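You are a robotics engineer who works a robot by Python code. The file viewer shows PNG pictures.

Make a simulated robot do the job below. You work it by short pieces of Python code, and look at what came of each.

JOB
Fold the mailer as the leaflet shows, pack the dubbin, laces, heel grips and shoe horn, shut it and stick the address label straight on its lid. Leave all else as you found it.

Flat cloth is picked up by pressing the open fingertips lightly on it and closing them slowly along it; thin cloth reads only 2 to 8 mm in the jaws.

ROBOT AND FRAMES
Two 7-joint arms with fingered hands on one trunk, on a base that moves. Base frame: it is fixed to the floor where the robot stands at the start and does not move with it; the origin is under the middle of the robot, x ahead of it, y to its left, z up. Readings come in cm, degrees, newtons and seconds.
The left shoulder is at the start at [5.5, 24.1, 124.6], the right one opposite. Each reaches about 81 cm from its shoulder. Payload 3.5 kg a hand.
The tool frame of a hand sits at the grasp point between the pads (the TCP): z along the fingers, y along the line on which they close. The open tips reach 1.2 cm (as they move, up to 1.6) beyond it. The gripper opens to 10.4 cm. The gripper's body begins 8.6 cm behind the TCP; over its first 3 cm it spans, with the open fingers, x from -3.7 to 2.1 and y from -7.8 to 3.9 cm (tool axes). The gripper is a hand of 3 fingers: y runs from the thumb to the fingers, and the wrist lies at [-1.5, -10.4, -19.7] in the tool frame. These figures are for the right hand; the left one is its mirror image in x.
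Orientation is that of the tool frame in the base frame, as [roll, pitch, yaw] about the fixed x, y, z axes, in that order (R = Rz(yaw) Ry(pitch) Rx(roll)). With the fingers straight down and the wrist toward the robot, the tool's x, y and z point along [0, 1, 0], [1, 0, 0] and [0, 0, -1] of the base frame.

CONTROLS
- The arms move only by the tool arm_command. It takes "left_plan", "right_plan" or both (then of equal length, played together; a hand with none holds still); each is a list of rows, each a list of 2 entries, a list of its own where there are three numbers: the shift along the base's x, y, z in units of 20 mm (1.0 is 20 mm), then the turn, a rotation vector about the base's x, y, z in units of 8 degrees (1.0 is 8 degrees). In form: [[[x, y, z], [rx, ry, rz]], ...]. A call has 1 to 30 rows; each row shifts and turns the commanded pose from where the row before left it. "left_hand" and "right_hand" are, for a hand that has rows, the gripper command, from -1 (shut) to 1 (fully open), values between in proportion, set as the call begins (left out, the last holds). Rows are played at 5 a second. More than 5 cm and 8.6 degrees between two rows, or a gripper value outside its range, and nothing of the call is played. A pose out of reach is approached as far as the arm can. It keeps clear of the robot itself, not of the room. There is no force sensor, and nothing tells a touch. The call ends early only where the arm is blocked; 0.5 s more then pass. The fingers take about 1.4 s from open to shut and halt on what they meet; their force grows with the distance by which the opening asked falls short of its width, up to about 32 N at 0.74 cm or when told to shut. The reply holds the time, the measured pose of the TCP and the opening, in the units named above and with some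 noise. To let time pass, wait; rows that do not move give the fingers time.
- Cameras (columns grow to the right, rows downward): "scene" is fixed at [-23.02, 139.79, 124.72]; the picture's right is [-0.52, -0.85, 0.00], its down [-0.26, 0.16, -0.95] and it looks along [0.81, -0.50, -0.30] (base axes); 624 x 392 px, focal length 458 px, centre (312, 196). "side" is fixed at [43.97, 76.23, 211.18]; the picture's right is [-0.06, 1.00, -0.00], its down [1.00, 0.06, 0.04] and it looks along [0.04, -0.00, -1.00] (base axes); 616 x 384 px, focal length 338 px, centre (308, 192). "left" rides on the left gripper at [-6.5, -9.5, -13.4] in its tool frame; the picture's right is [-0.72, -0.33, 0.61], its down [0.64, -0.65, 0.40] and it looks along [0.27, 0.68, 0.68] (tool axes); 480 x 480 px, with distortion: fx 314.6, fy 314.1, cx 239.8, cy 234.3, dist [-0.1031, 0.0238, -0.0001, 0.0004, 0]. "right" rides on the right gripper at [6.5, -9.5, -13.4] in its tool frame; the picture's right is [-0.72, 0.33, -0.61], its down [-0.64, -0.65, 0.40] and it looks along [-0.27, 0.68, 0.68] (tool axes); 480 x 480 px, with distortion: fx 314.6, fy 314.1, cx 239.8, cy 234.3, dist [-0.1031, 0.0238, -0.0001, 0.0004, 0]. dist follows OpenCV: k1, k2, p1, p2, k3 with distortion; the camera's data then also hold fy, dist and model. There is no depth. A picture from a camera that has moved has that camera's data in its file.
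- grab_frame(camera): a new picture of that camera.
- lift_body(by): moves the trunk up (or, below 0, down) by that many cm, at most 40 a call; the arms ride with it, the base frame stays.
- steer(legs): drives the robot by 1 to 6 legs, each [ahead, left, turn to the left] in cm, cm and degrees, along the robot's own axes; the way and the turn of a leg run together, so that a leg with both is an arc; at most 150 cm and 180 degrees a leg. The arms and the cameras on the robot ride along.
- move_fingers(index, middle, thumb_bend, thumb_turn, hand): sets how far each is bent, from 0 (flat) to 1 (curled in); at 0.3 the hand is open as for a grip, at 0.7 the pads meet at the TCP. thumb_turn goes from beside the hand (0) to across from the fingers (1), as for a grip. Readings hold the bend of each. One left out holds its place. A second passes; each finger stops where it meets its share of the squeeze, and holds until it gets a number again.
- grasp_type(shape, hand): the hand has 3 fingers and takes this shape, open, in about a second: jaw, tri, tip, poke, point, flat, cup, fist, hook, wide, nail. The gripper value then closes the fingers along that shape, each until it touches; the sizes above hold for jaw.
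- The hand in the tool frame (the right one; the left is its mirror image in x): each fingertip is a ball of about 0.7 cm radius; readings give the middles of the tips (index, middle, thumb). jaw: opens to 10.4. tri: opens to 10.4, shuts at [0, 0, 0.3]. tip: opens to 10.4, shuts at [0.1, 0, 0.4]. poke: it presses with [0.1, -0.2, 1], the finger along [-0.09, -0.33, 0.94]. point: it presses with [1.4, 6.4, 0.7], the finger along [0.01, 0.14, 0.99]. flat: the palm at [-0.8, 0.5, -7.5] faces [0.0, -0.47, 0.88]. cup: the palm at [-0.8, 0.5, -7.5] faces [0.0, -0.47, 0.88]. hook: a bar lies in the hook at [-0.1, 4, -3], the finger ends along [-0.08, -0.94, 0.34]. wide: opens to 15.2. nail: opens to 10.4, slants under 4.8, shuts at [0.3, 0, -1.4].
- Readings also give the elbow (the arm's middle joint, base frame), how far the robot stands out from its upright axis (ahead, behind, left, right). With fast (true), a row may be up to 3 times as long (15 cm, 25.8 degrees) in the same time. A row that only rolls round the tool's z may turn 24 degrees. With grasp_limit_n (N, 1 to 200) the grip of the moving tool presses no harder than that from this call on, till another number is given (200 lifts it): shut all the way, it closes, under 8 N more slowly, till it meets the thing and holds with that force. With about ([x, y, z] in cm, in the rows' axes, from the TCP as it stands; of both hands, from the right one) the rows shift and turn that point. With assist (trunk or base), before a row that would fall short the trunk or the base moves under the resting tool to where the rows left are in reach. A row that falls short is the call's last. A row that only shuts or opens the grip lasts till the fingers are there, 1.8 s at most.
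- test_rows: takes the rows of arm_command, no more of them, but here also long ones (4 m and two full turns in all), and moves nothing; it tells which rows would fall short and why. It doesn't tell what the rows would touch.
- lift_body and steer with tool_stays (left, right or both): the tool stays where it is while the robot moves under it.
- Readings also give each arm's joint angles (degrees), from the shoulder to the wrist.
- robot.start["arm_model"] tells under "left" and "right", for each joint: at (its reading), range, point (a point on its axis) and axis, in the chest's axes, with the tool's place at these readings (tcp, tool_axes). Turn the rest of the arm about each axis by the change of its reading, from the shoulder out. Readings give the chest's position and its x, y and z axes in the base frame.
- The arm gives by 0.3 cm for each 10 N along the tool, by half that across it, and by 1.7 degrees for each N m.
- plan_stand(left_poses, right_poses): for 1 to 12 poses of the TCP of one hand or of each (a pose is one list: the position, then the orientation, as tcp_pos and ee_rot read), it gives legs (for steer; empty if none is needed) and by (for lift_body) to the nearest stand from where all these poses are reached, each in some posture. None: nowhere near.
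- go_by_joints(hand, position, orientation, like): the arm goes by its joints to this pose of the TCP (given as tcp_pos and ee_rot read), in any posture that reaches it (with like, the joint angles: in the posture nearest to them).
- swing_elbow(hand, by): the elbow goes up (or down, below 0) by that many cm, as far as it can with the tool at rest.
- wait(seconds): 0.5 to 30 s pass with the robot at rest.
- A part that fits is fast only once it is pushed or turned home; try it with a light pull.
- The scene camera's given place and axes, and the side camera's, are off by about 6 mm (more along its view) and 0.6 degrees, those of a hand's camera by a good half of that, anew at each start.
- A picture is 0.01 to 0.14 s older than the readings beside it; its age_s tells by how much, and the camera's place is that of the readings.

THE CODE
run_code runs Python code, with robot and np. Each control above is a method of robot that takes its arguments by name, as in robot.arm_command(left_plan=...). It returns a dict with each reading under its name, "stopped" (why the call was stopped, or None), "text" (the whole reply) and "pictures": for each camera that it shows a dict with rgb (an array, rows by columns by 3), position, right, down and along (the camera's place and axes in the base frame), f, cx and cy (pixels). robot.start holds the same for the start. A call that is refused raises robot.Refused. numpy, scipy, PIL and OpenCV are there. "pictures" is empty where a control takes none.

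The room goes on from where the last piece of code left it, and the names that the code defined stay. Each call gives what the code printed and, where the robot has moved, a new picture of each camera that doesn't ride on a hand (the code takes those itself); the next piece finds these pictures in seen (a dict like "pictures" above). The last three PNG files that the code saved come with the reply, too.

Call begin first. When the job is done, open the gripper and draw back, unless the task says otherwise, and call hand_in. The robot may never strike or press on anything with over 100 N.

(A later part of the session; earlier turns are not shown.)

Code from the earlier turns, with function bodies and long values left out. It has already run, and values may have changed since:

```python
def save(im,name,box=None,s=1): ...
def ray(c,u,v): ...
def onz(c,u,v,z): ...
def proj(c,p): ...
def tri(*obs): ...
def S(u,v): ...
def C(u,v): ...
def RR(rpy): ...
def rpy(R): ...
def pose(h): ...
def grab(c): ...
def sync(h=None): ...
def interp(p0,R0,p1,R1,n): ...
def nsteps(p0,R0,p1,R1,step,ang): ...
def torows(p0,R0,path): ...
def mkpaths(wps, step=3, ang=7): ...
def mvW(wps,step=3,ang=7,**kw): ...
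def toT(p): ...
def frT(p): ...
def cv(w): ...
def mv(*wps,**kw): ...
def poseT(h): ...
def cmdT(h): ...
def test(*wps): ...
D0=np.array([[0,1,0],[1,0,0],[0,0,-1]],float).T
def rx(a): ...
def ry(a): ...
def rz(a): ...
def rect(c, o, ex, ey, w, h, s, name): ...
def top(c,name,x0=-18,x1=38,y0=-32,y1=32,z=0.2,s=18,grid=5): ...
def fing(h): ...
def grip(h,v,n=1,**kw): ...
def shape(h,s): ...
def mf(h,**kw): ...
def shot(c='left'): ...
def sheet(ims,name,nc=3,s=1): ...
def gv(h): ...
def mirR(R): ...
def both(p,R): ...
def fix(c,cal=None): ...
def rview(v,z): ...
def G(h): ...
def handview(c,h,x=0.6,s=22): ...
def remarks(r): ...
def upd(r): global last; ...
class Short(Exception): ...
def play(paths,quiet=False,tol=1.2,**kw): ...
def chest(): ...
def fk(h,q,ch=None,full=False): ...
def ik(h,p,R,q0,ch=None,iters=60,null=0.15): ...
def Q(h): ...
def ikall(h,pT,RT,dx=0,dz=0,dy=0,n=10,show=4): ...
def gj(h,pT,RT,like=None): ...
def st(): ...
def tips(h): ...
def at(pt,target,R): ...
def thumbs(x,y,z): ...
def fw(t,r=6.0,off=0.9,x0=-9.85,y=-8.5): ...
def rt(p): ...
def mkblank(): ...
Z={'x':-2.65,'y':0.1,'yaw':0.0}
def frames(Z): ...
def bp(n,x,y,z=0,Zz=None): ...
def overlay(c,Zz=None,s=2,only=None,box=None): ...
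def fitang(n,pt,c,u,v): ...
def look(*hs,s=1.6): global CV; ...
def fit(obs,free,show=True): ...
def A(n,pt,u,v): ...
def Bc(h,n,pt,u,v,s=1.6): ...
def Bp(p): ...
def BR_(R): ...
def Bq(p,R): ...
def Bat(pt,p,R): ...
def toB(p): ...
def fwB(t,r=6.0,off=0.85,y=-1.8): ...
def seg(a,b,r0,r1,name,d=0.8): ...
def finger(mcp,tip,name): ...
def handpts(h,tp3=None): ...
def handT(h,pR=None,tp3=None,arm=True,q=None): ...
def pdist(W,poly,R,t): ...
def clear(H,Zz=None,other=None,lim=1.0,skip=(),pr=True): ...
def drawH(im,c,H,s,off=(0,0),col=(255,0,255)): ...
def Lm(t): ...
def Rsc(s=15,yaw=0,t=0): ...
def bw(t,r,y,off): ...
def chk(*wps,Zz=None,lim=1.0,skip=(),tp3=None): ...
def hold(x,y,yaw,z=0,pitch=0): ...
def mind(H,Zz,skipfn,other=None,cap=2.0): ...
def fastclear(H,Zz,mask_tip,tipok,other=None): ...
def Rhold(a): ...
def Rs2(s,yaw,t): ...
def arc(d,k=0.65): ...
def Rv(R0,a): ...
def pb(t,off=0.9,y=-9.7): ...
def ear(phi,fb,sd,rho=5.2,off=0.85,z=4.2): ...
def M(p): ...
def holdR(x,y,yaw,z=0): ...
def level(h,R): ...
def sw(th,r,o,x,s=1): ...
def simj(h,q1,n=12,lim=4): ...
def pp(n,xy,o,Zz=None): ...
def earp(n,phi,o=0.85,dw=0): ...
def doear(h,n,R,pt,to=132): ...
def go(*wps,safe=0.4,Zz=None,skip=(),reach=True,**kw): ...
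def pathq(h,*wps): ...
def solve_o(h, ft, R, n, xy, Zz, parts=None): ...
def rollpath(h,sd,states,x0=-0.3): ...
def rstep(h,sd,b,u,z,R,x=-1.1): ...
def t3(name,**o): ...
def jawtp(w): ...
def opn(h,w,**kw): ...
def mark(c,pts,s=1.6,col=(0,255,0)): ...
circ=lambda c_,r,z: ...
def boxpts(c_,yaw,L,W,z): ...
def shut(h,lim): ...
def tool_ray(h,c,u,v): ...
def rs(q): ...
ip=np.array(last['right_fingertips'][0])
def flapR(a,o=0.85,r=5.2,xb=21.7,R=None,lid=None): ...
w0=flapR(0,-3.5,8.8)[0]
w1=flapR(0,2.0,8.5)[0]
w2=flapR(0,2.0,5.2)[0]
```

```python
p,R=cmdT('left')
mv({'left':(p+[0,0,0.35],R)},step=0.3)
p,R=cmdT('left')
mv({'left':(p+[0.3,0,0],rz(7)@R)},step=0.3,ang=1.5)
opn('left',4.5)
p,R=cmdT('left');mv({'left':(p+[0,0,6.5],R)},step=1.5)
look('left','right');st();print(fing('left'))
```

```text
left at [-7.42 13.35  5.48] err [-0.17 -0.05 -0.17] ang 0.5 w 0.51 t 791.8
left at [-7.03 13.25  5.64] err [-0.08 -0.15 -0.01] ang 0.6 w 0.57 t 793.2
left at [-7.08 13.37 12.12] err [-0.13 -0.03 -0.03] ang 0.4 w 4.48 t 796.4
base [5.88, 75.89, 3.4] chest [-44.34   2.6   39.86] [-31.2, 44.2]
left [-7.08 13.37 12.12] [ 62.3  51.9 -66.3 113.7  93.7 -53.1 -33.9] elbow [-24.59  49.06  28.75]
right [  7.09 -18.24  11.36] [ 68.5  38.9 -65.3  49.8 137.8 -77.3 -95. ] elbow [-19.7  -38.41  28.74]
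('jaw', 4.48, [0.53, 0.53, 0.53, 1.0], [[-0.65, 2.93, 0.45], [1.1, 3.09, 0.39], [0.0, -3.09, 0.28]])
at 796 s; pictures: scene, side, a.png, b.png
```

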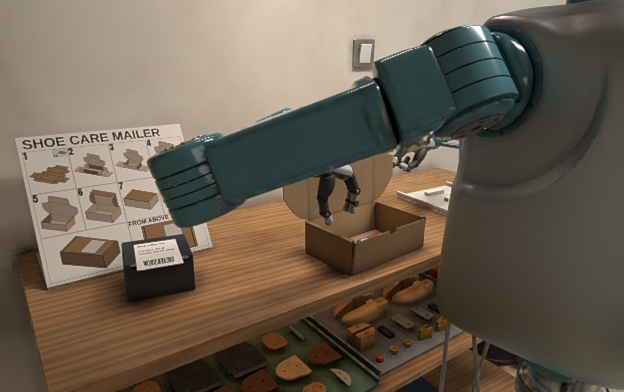

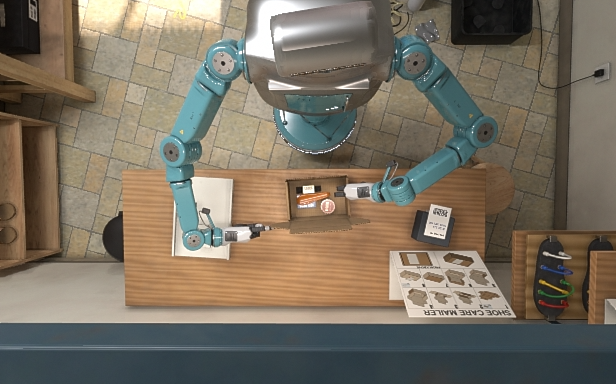

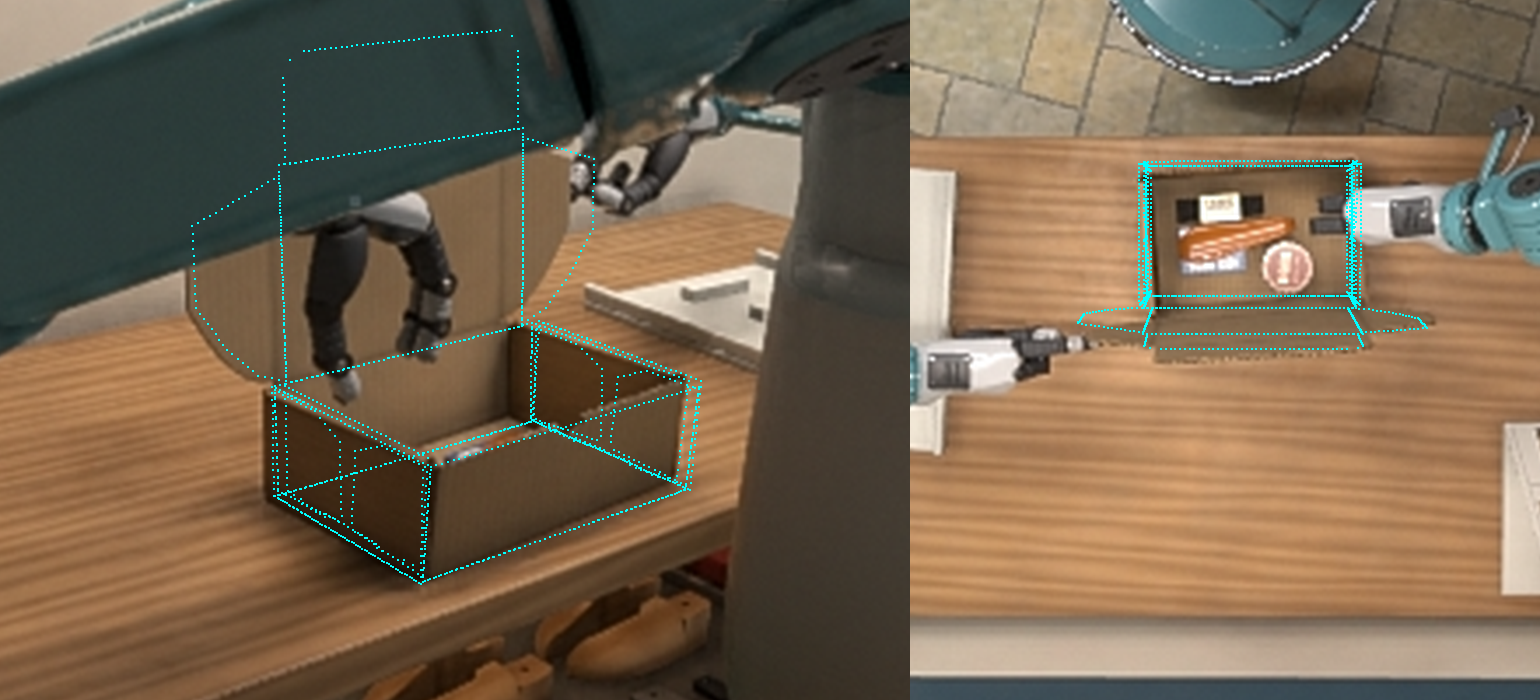

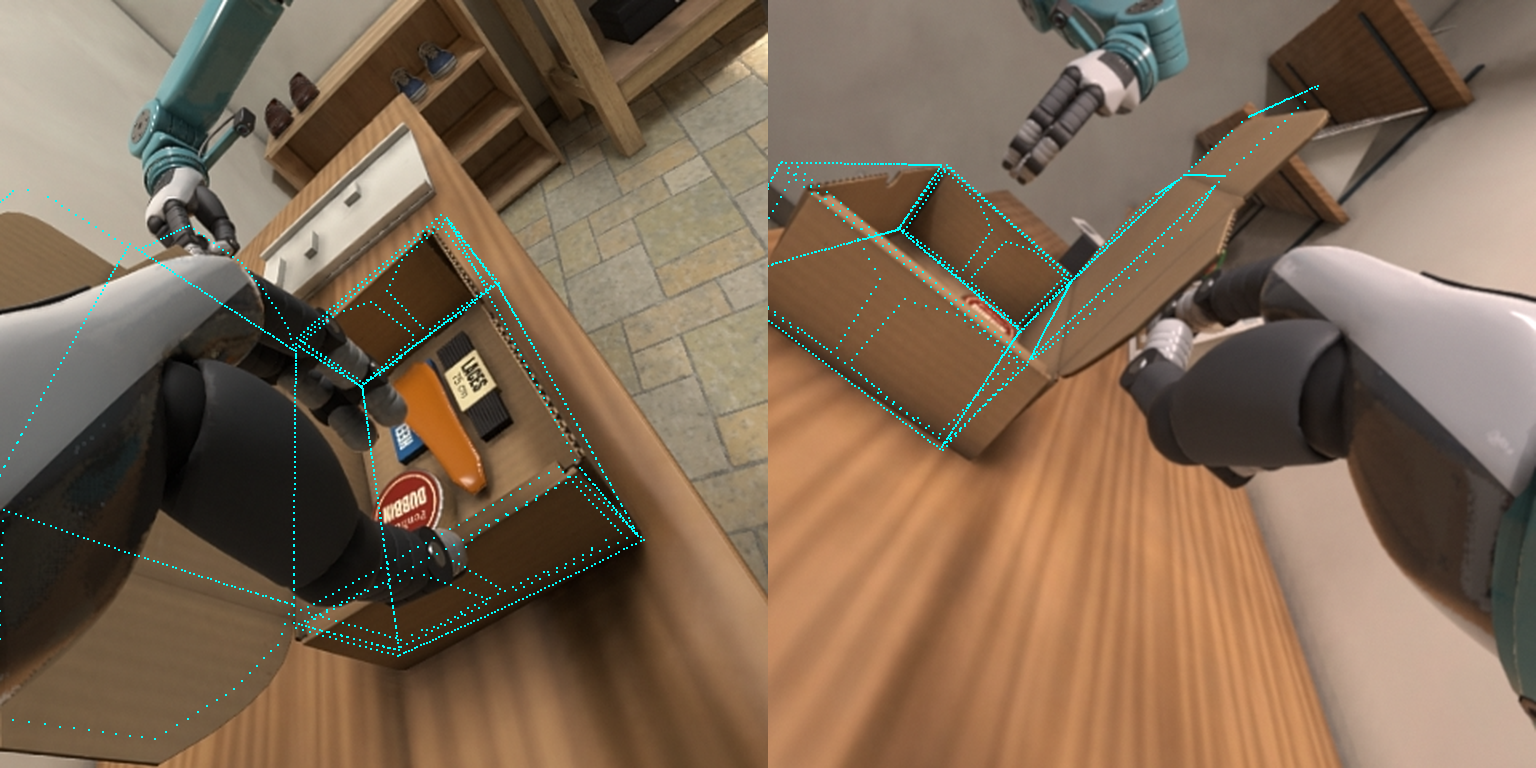

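```python
fit([Bc('left','floor',(-7.15,11.25),642,541),Bc('left','floor',(7.15,11.25),404,669),Bc('right','floor',(7.15,-11.25),967,457),A('floor',(-7.15,11.25),423,582),A('floor',(7.15,11.25),269,499),A('floor',(-7.15,-11.25),675,482),Bc('right','sR',(-7.3,-18.7),808,190),Bc('right','sR',(7.3,-18.7),1057,381)],['x','y','yaw'])
look('left','right')
Rw2=rz(-90)@ry(-15)@D0
for xx in (-2.5,-3.5):
  for a in (0,90,120):
    pr,Zz=flapR(a);print(xx,a,end=' ');clear(handT('left',Bq([xx,-10.9,5.2],Rw2),jawtp(0.6)),Zz,handT('right',pr),lim=2.5,skip=('sR','iR','pR','eFR'))
```

```text
{'x': -3.44, 'y': 2.84, 'yaw': 4.48} res [3.8 0.9 1.3 0.1 1.2 1.6 1.8 5.3]
-2.5 0     {'midT/eBR': 1.4, 'mid2/eBR': 1.5, 'mid1/eBR': 2.4}
-2.5 90     {'palm/dR': 1.0, 'midT/eBR': 1.4, 'mid2/eBR': 1.5, 'palm/other': 1.7, 'mid1/dR': 2.3, 'mid1/eBR': 2.4}
-2.5 120     {'midT/eBR': 1.4, 'mid2/eBR': 1.5, 'palm/dR': 1.5, 'palm/other': 1.5, 'mid1/other': 1.7, 'mid1/eBR': 2.4}
-3.5 0     {'mid2/eBR': 2.4, 'midT/eBR': 2.4}
-3.5 90     {'palm/dR': 2.0, 'mid2/eBR': 2.4, 'midT/eBR': 2.4}
-3.5 120     {'mid2/eBR': 2.4, 'midT/eBR': 2.4, 'palm/other': 2.5}
at 796 s; pictures: a.png, b.png
```

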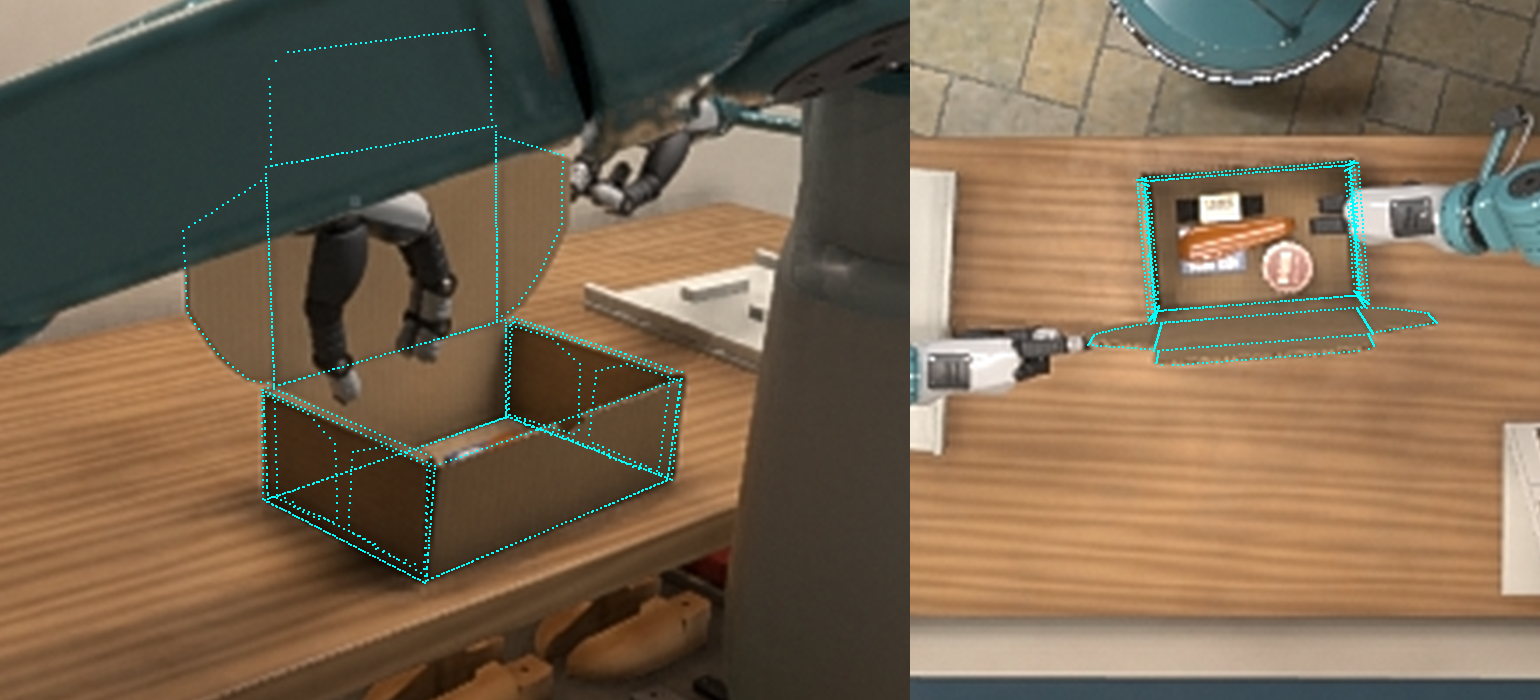

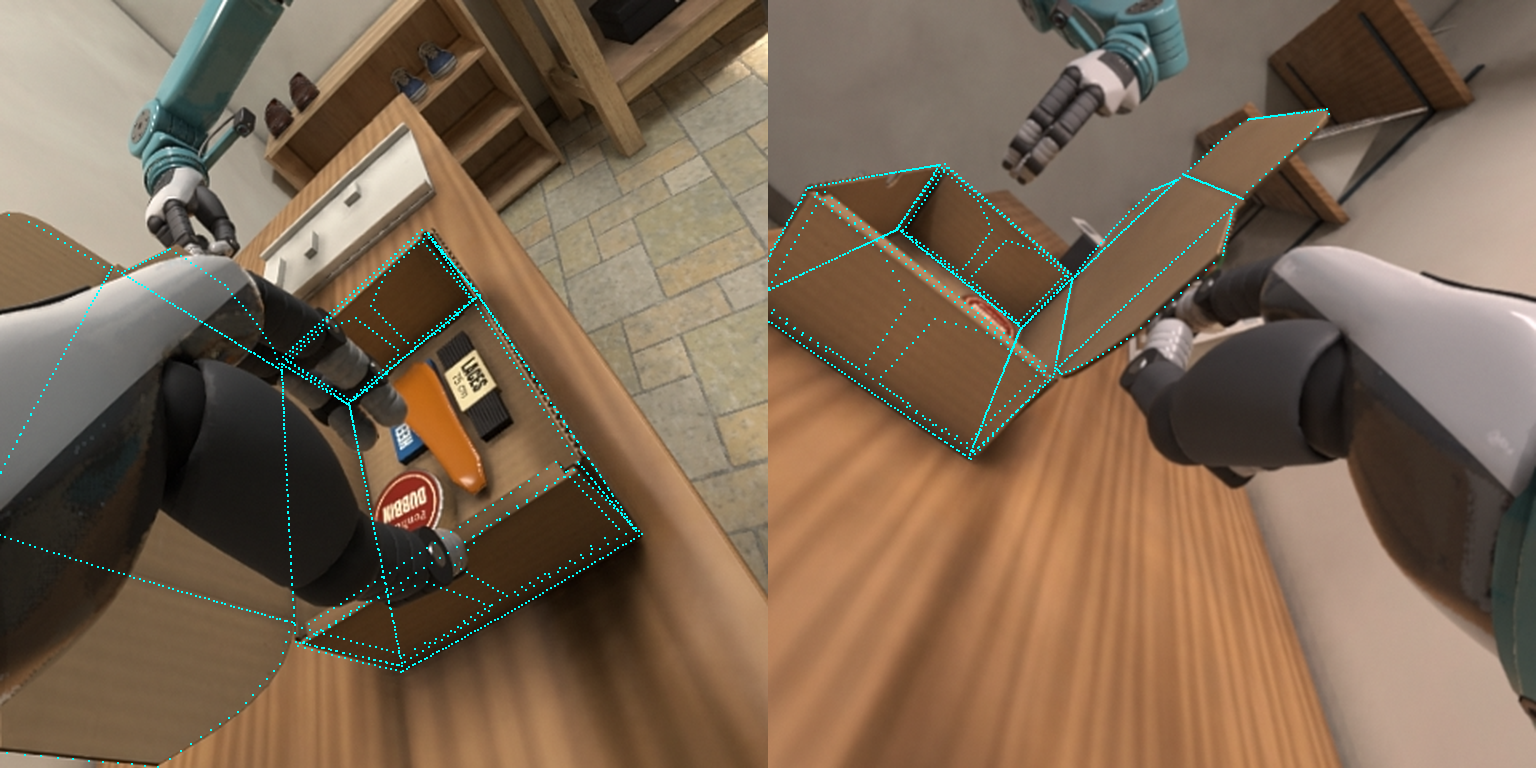

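```python
Rw2=ry(-12)@rz(-90)@ry(-12)@D0
for a in (0,90,120):
    pr,Zz=flapR(a);print(a,end=' ');clear(handT('left',Bq([-1.8,-10.9,5.2],Rw2),jawtp(0.6)),Zz,handT('right',pr),lim=3,skip=('sR','iR','pR','eFR','eBR'))
up=Bq([-3.2,-10.9,11.8],Rw2);dn=Bq([-1.8,-10.9,5.4],Rw2)
chk({'left':up},{'left':dn},lim=1.5)
go({'left':up},step=2.5)
go({'left':dn},step=1.2)
shut('left',22)
look('left','right');st()
```

```text
0     {}
90     {'palm/dR': 2.1, 'palm/other': 2.7}
120     {'palm/other': 2.3, 'mid1/other': 2.4, 'palm/dR': 2.8}
chk n 11 {} margin {'left': 30} err {'left': np.float64(0.0)}
left at [-5.75 -8.48 11.97] err [ 0.03 -0.2   0.17] ang 0.3 w 4.48 t 798.7
left at [-4.42 -8.37  5.2 ] err [-0.03 -0.2  -0.2 ] ang 0.2 w 4.48 t 800.3
shut ('jaw', 0.59, [0.7, 0.69, 0.68, 1.0], [[-0.37, 0.85, 0.3], [1.22, 0.99, 0.25], [0.08, -0.97, 0.16]])
base [5.88, 75.89, 3.4] chest [-44.32   2.44  39.76] [-31.2, 44.2]
left [-4.41 -8.36  5.21] [ 62.2  15.2 -79.5  93.   58.7 -42.  -17.9] elbow [-17.68  32.05  22.88]
right [  7.1  -18.23  11.37] [ 68.6  39.  -65.3  49.9 137.8 -77.2 -94.9] elbow [-19.7  -38.41  28.74]
at 804 s; pictures: scene, side, a.png, b.png
```

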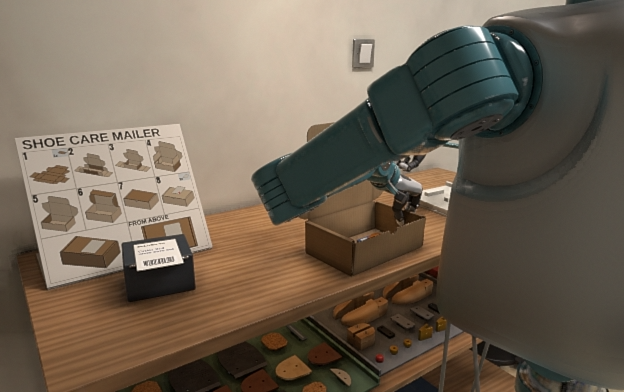

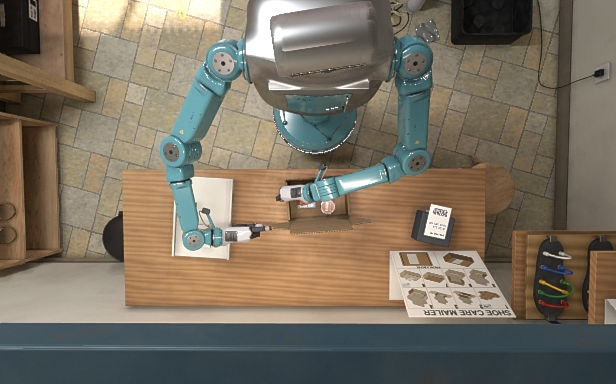

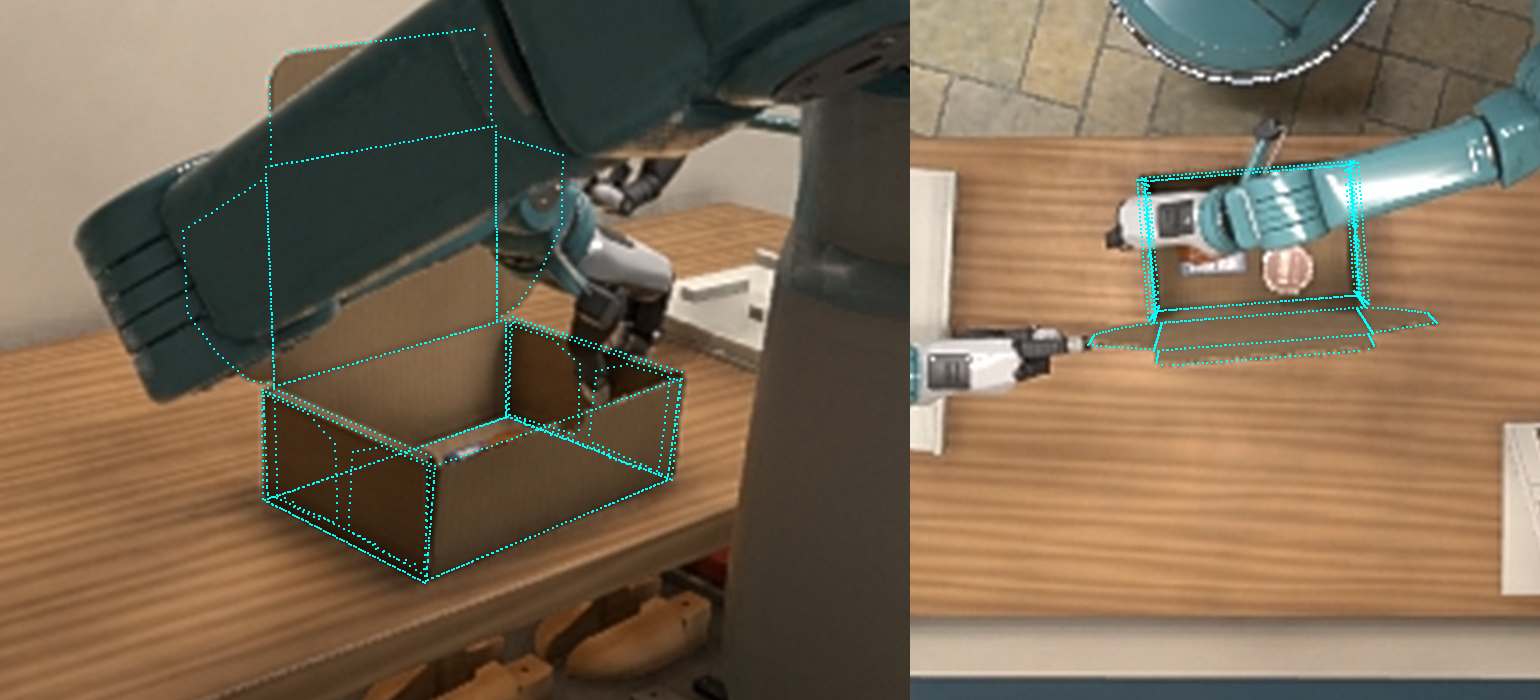

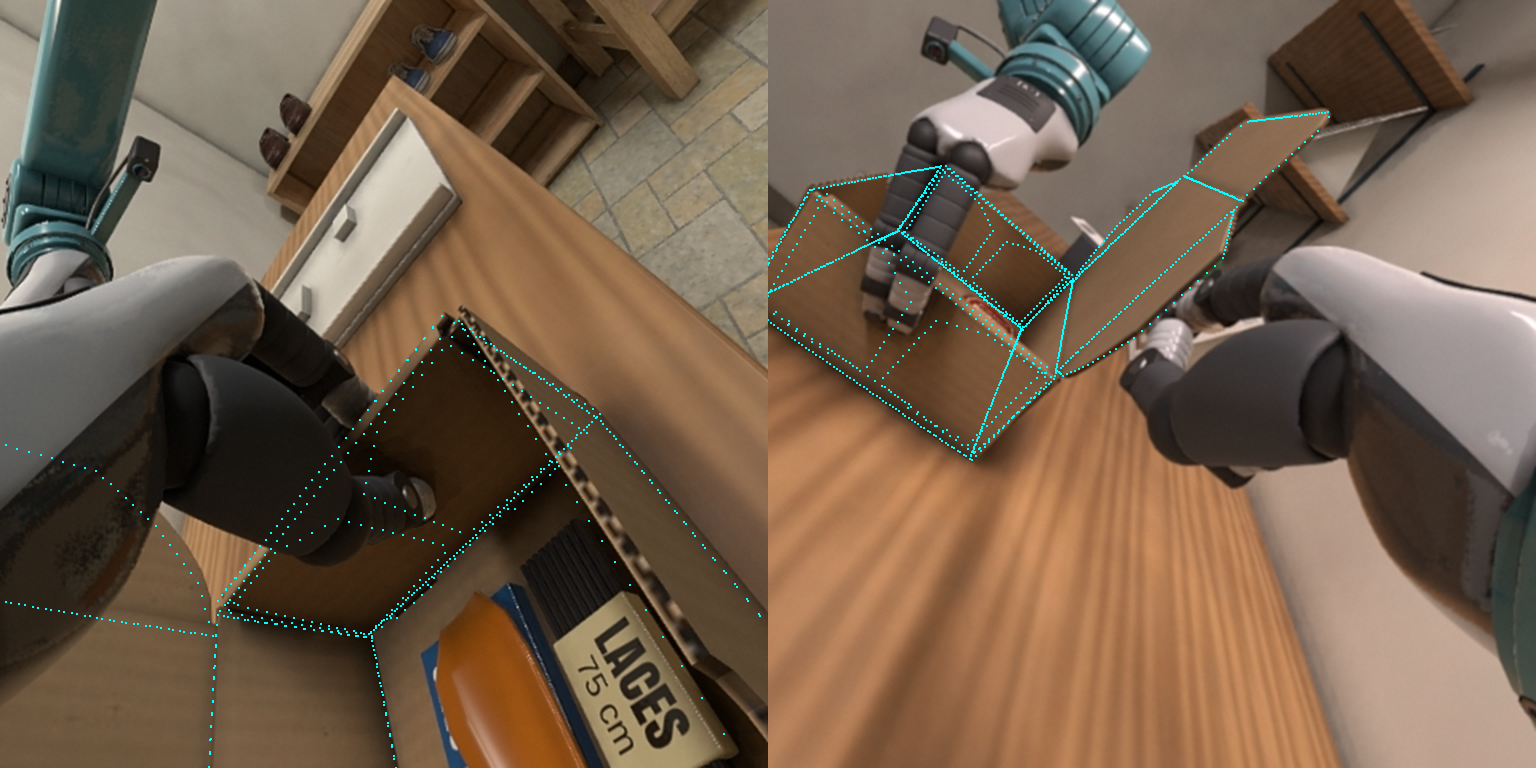

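```python
p,R=cmdT('left');mv({'left':(p+[0,0,-0.35],R)},step=0.3)
Rp=rz(84)@ry(-30)@D0
print(toB(tips('right')[0]), toB(pp('dR',(21.2,-15.3),0.85)))
mv(*[{'right':flapR(a,o,xb=21.2)[0]} for a,o in [(4,1.1),(12,1.0),(20,0.9),(30,0.85),(45,0.85)]],step=0.6)
Z['dR']=45
look('left','right');st()
```

```text
left at [-4.47 -8.34  5.12] err [-0.08 -0.18  0.07] ang 0.3 w 0.59 t 804.6
[  8.   -16.29  14.4 ] [  8.49 -15.35  14.04]
right at [  3.83 -16.75  11.31] err [ 0.04 -0.26  0.19] ang 0.1 w 9.61 t 807.5
base [5.88, 75.89, 3.4] chest [-44.35   2.43  39.84] [-31.2, 44.2]
left [-4.52 -8.35  5.08] [ 61.9  15.1 -79.6  92.7  58.5 -41.7 -18. ] elbow [-17.56  32.05  23.18]
right [  3.83 -16.75  11.31] [ 64.8  45.5 -66.2  65.6 138.7 -69.2 -91.2] elbow [-21.94 -41.09  28.6 ]
at 808 s; pictures: scene, side, a.png, b.png
```

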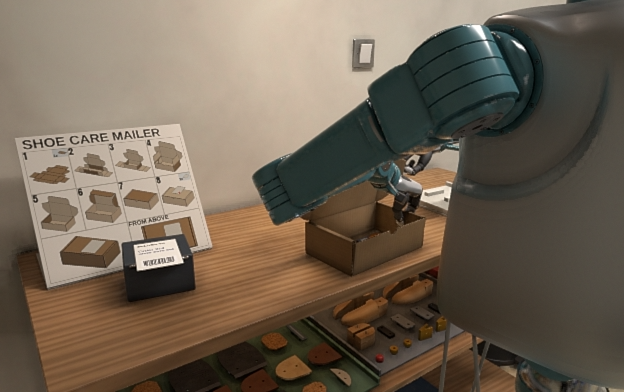

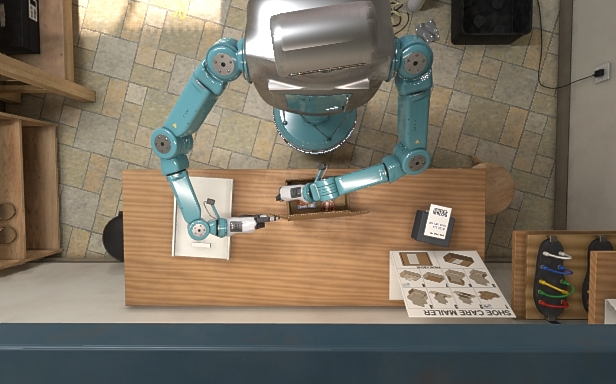

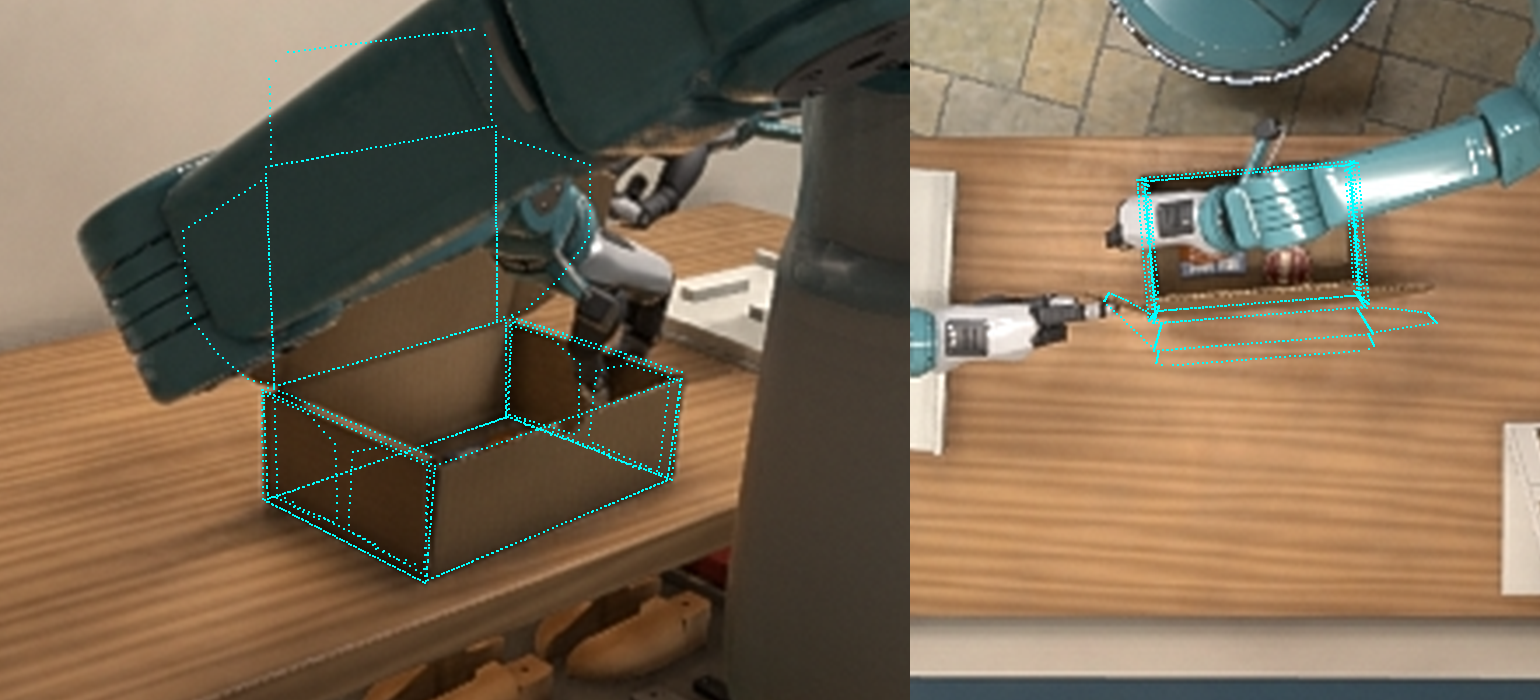

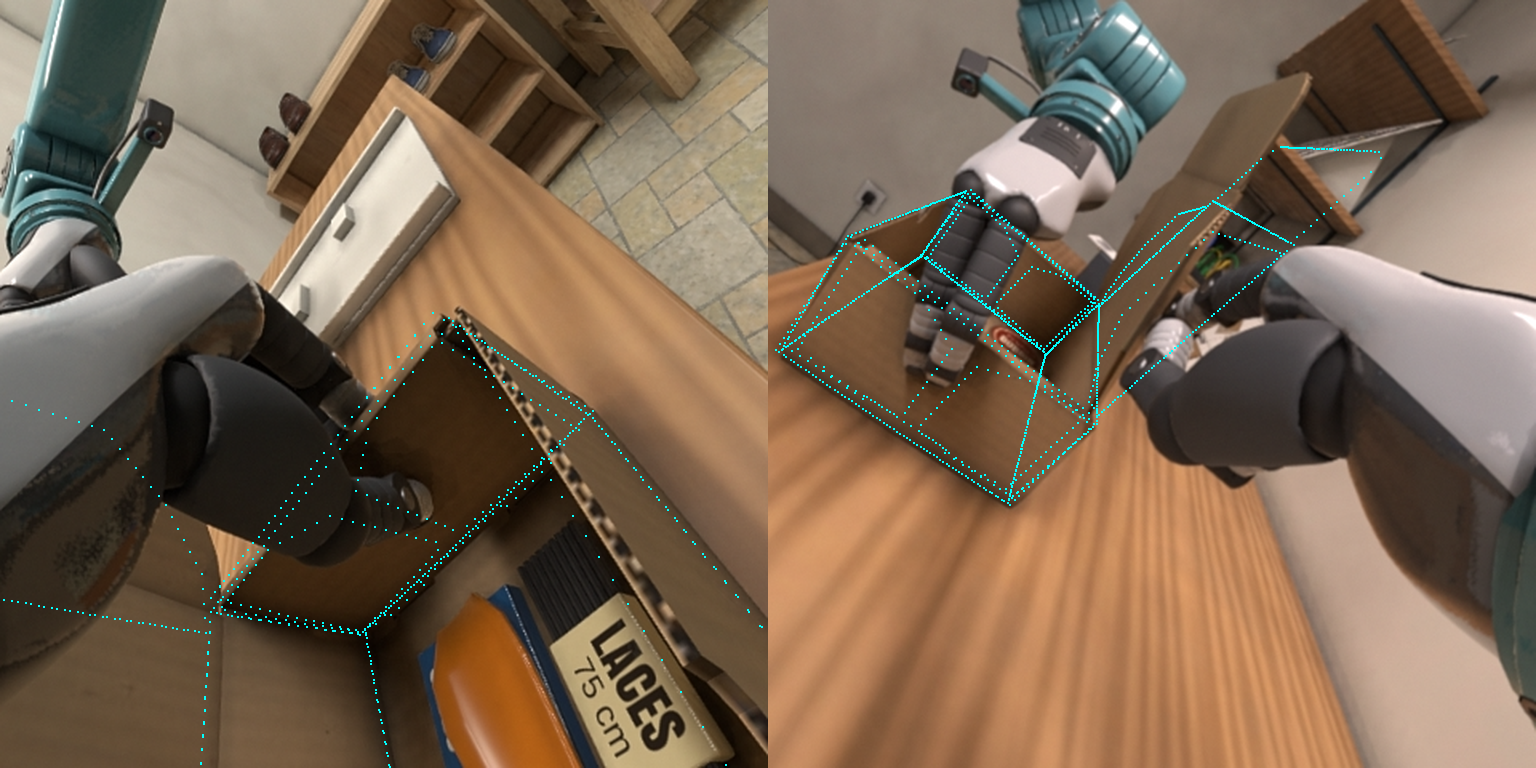

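```python
Z['lid']=15;Z['dR']=20
fit([Bc('right','tuck',(35.05,-8),1305,74),Bc('right','tuck',(35.05,8),1241,93),Bc('right','dR',(25.5,-16.45),1223,212),A('dL',(25.5,16.45),1436,288),A('dR',(25.5,-16.45),1085,294)],['lid','dR','tuck'])
look('left','right')
def onp(n,P):
    R,t=frames(Z)[n];return ((np.array(P)-t)@R).round(2)
print(onp('dR',tips('right')[0]), fing('right'))
clear(handT('left'),lim=4,skip=('sR','iR','pR','eFR','eBR'));clear(handT('right'),lim=2)
```

```text
{'lid': 12.38, 'dR': 16.02, 'tuck': 10.15} res [ 1.1  7.4 29.7  2.8  3.5]
[ 21.61 -14.89   0.14] ('point', 9.61, [0.3, 1.0, 0.99, 0.87], [[1.23, 6.06, 0.16], [-1.07, -0.64, -5.71], [1.76, 3.1, -2.7]])
    {'th1/F': 3.5, 'th2/F': 3.5, 'idx1/F': 3.7, 'thT/floor': 3.8, 'idx2/F': 3.8, 'wrist/tuck': 3.8, 'th2/floor': 4.0, 'thT/table': 4.0}
    {'idxT/dR': -0.8, 'idx2/dR': -0.7, 'idx1/dR': -0.2, 'thT/dR': 1.5}
at 808 s; pictures: a.png, b.png
```

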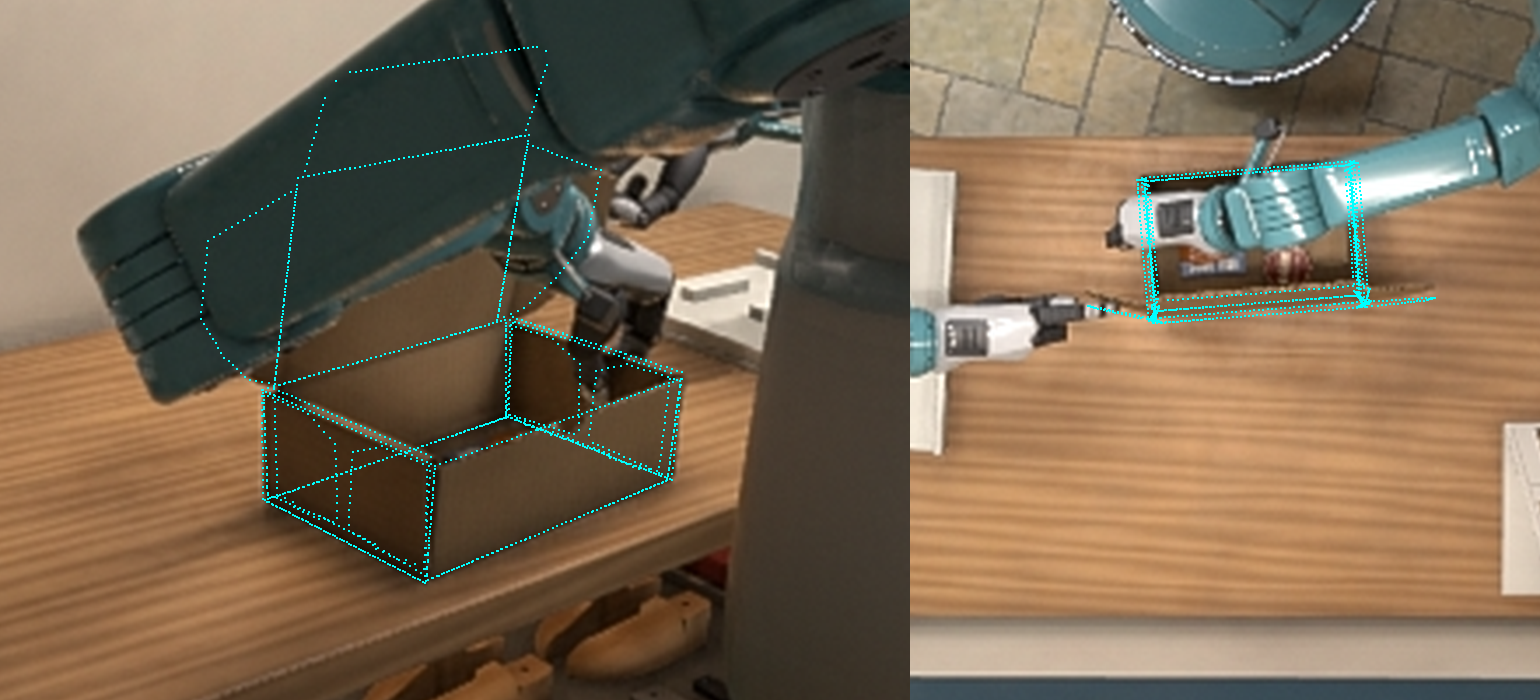

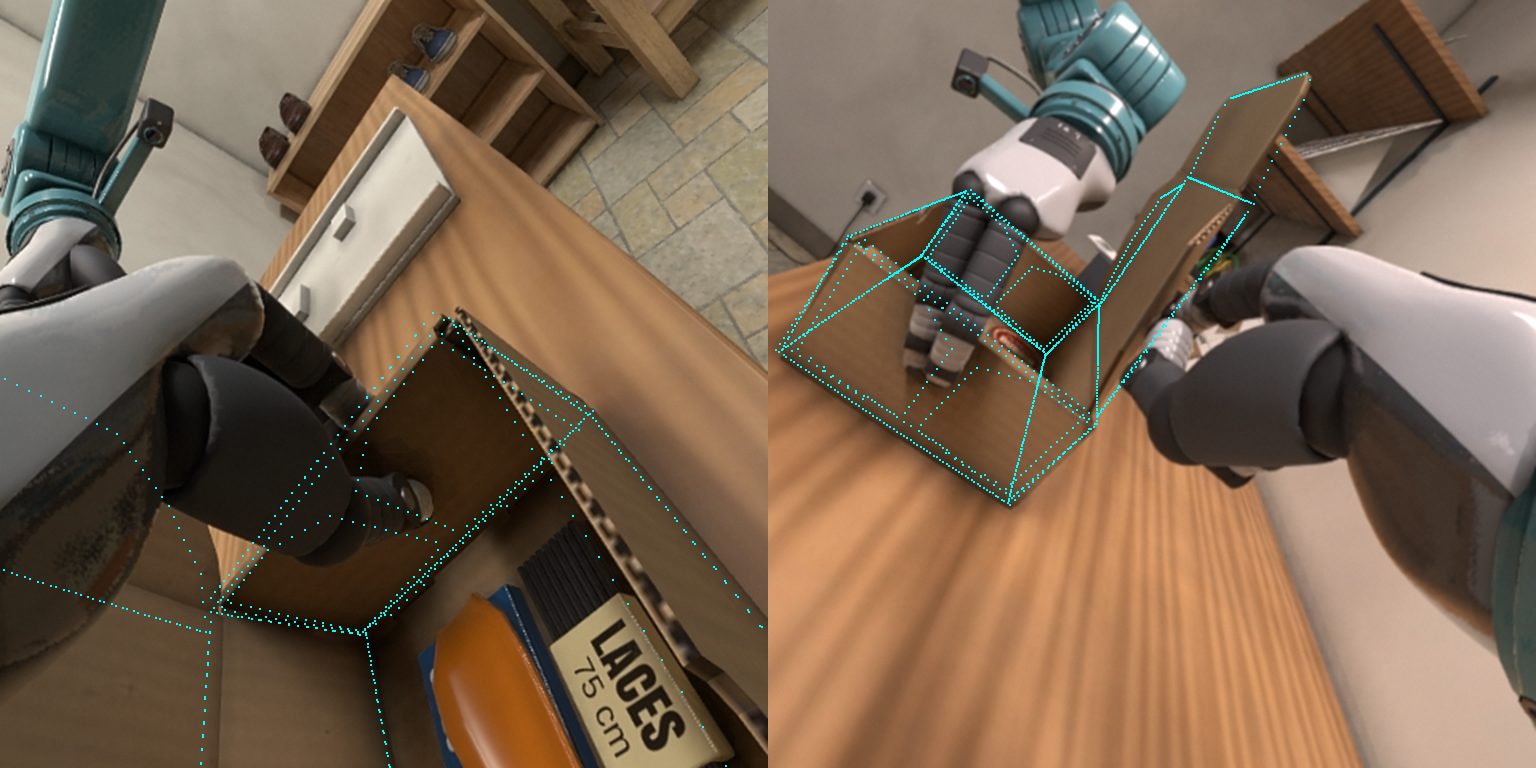

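```python
Z.update(lid=18,dR=20,tuck=0);print(onp('dR',tips('right')[0]))
mv(*[{'right':flapR(a,0.85,5.0,21.5,lid=l)[0]} for a,l in [(30,20),(42,21),(55,20),(66,17),(76,14)]],step=0.6)
Z.update(lid=14,dR=76)
look('left','right');st();print(fing('right'))
```

```text
[ 21.72 -14.64  -0.86]
right at [  0.52 -14.69  10.45] err [ 0.08 -0.19  0.17] ang 0.5 w 0.0 t 810.4
base [5.87, 75.89, 3.4] chest [-44.36   2.44  39.84] [-31.2, 44.2]
left [-4.39 -8.31  5.09] [ 61.8  15.2 -79.6  92.7  58.5 -41.8 -18. ] elbow [-17.56  32.05  23.18]
right [  0.52 -14.69  10.45] [ 59.9  49.7 -65.4  77.8 137.7 -62.1 -88.6] elbow [-24.19 -42.77  27.97]
('point', 0.0, [0.3, 1.0, 0.99, 0.87], [[1.61, 6.1, 0.0], [-1.07, -0.64, -5.71], [1.76, 3.1, -2.7]])
at 810 s; pictures: scene, side, a.png, b.png
```

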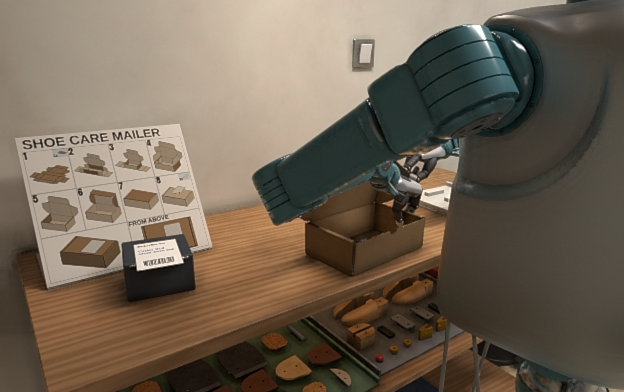

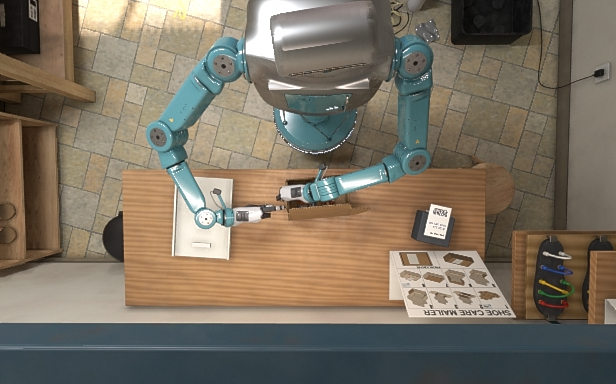

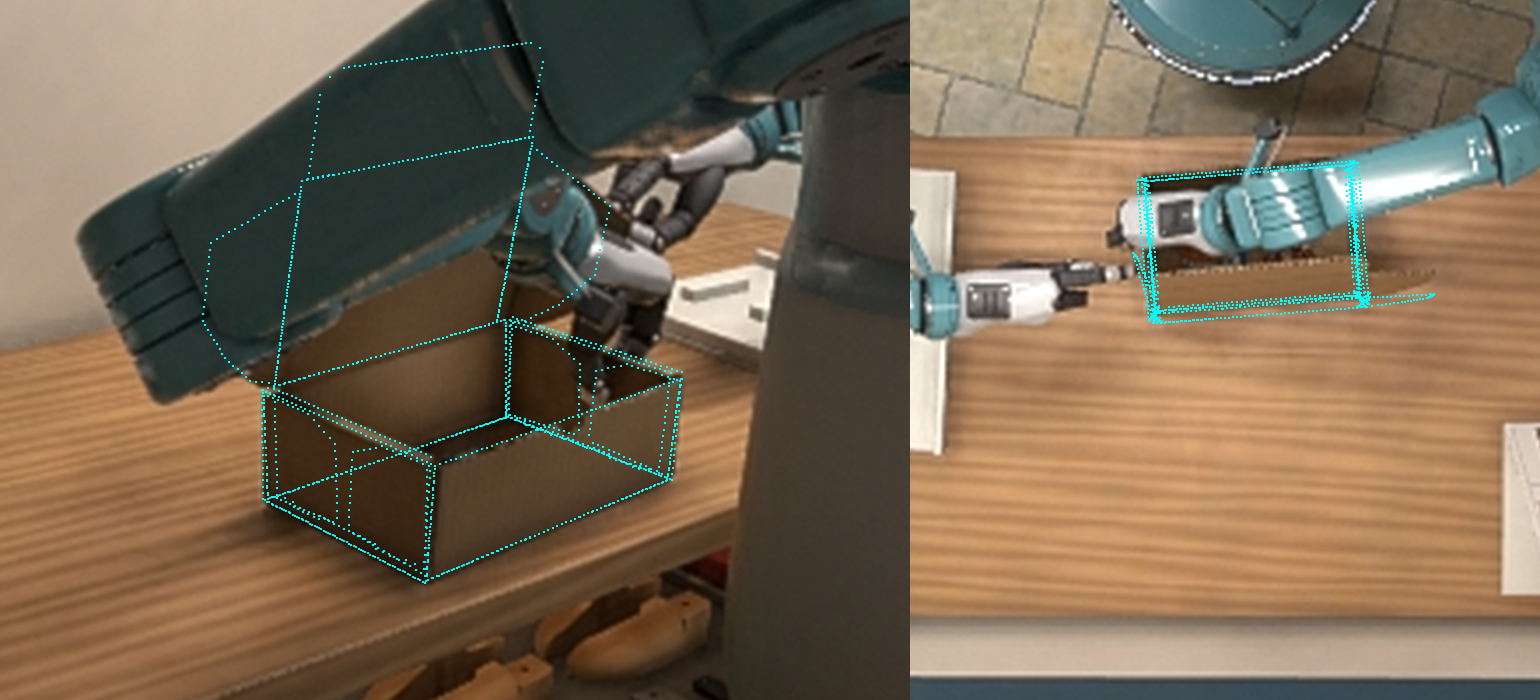

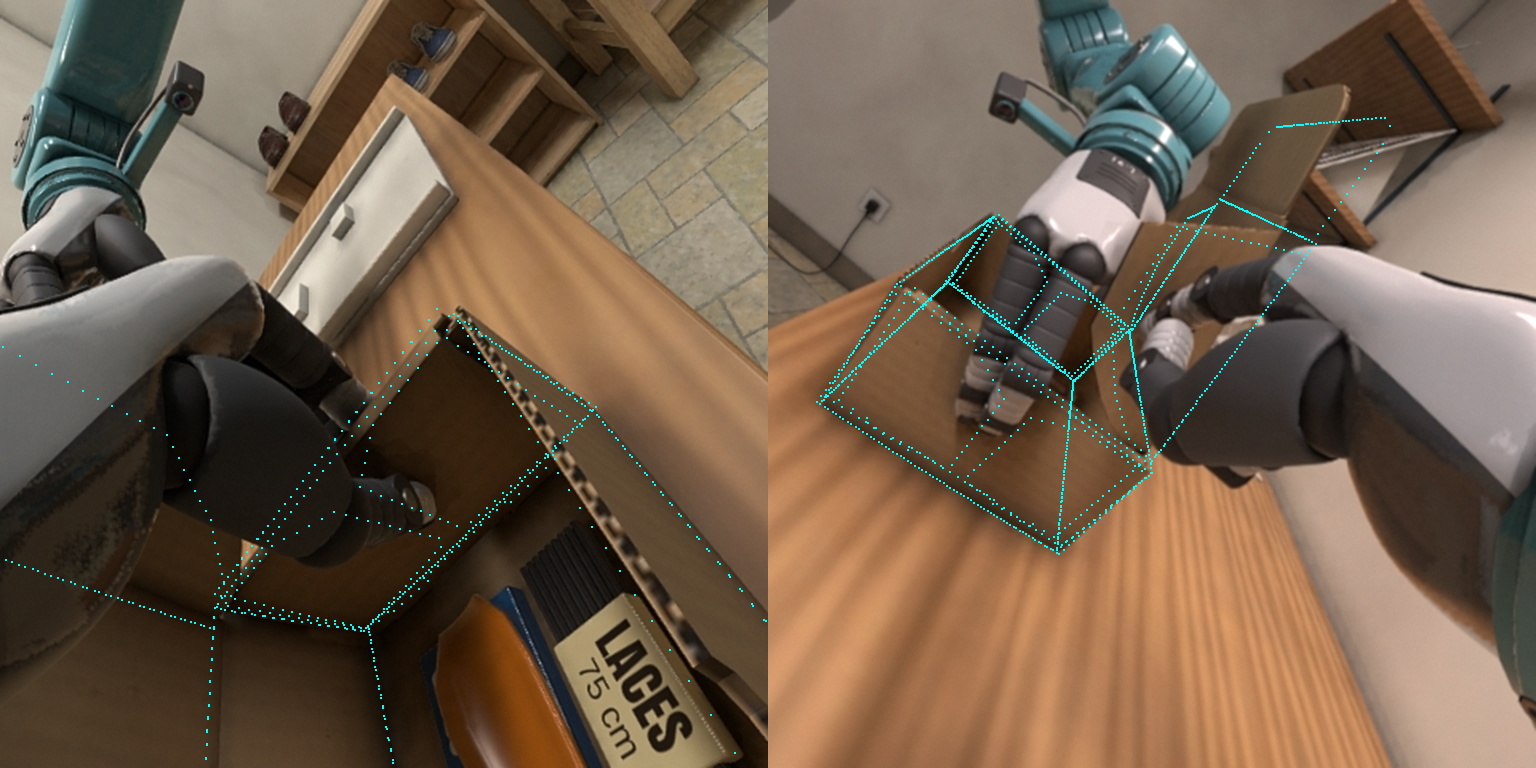

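```python
fit([Bc('right','tuck',(35.05,-8),1341,85),Bc('right','tuck',(35.05,8),1252,105),Bc('right','dR',(25.5,-16.45),1141,222),Bc('right','dR',(27.7,-10.1),1283,229),Bc('right','dR',(20.5,-16.45),1092,320),A('dL',(25.5,16.45),1436,270)],['lid','dR'])
look('left','right')
print(onp('dR',tips('right')[0]))
clear(handT('left'),lim=4,skip=('sR','iR','pR','eFR','eBR','F','floor','table'));clear(handT('right'),other=handT('left'),lim=3)
for l in (0,10,20):
  for a in (90,105,120):
    pr,Zz=flapR(a,0.85,4.6,21.5,lid=l);print(l,a,toB(pr[0]+pr[1]@ip).round(1),end=' ');clear(handT('left'),Zz,handT('right',pr),lim=2,skip=('sR','iR','pR','eFR','eBR','F','floor','table'))
```

```text
{'lid': 20.86, 'dR': 85.5} res [3.7 2.5 4.  5.9 3.6 3.1]
[ 22.18 -14.18  -1.97]
    {'palm/dR': -0.6, 'mid1/dR': 1.3, 'wrist/tuck': 1.8, 'th1/dR': 2.2, 'mid2/dR': 2.3, 'fore/tuck': 2.7, 'idx1/dR': 2.7, 'wrist/lid': 2.8, 'idx2/dR': 3.3, 'fore/lid': 3.6, 'th2/dR': 3.7, 'midT/dR': 3.8}
    {'idxT/dR': 1.1, 'idxT/other': 1.5, 'idx2/other': 1.9, 'idx2/dR': 2.0, 'idx1/other': 2.8, 'idx1/dR': 2.9, 'thT/other': 2.9}
0 90 [  3.4 -11.   14.7]     {}
0 105 [ 3.4 -9.7 14.7]     {}
0 120 [ 3.6 -8.5 14.6]     {}
10 90 [  2.2 -11.   13.8]     {'palm/dR': 0.9, 'palm/other': 1.8}
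10 105 [ 2.2 -9.7 13.8]     {'palm/dR': 1.0, 'palm/other': 1.6, 'mid1/other': 1.7}
10 120 [ 2.4 -8.5 13.8]     {'mid1/other': 1.3, 'palm/dR': 1.4, 'palm/other': 1.4}
20 90 [  1.2 -10.9  12.8]     {'palm/dR': -0.6, 'palm/other': 0.8, 'mid1/other': 1.3, 'mid1/dR': 1.8}
20 105 [ 1.1 -9.7 12.8]     {'palm/dR': -0.6, 'palm/other': 0.6, 'mid1/other': 0.7, 'th1/dR': 1.5, 'mid2/other': 1.9}
20 120 [ 1.4 -8.5 12.8]     {'palm/dR': -0.2, 'mid1/other': 0.2, 'palm/other': 0.5, 'mid2/other': 1.3, 'idx1/other': 1.9}
at 811 s; pictures: a.png, b.png
```

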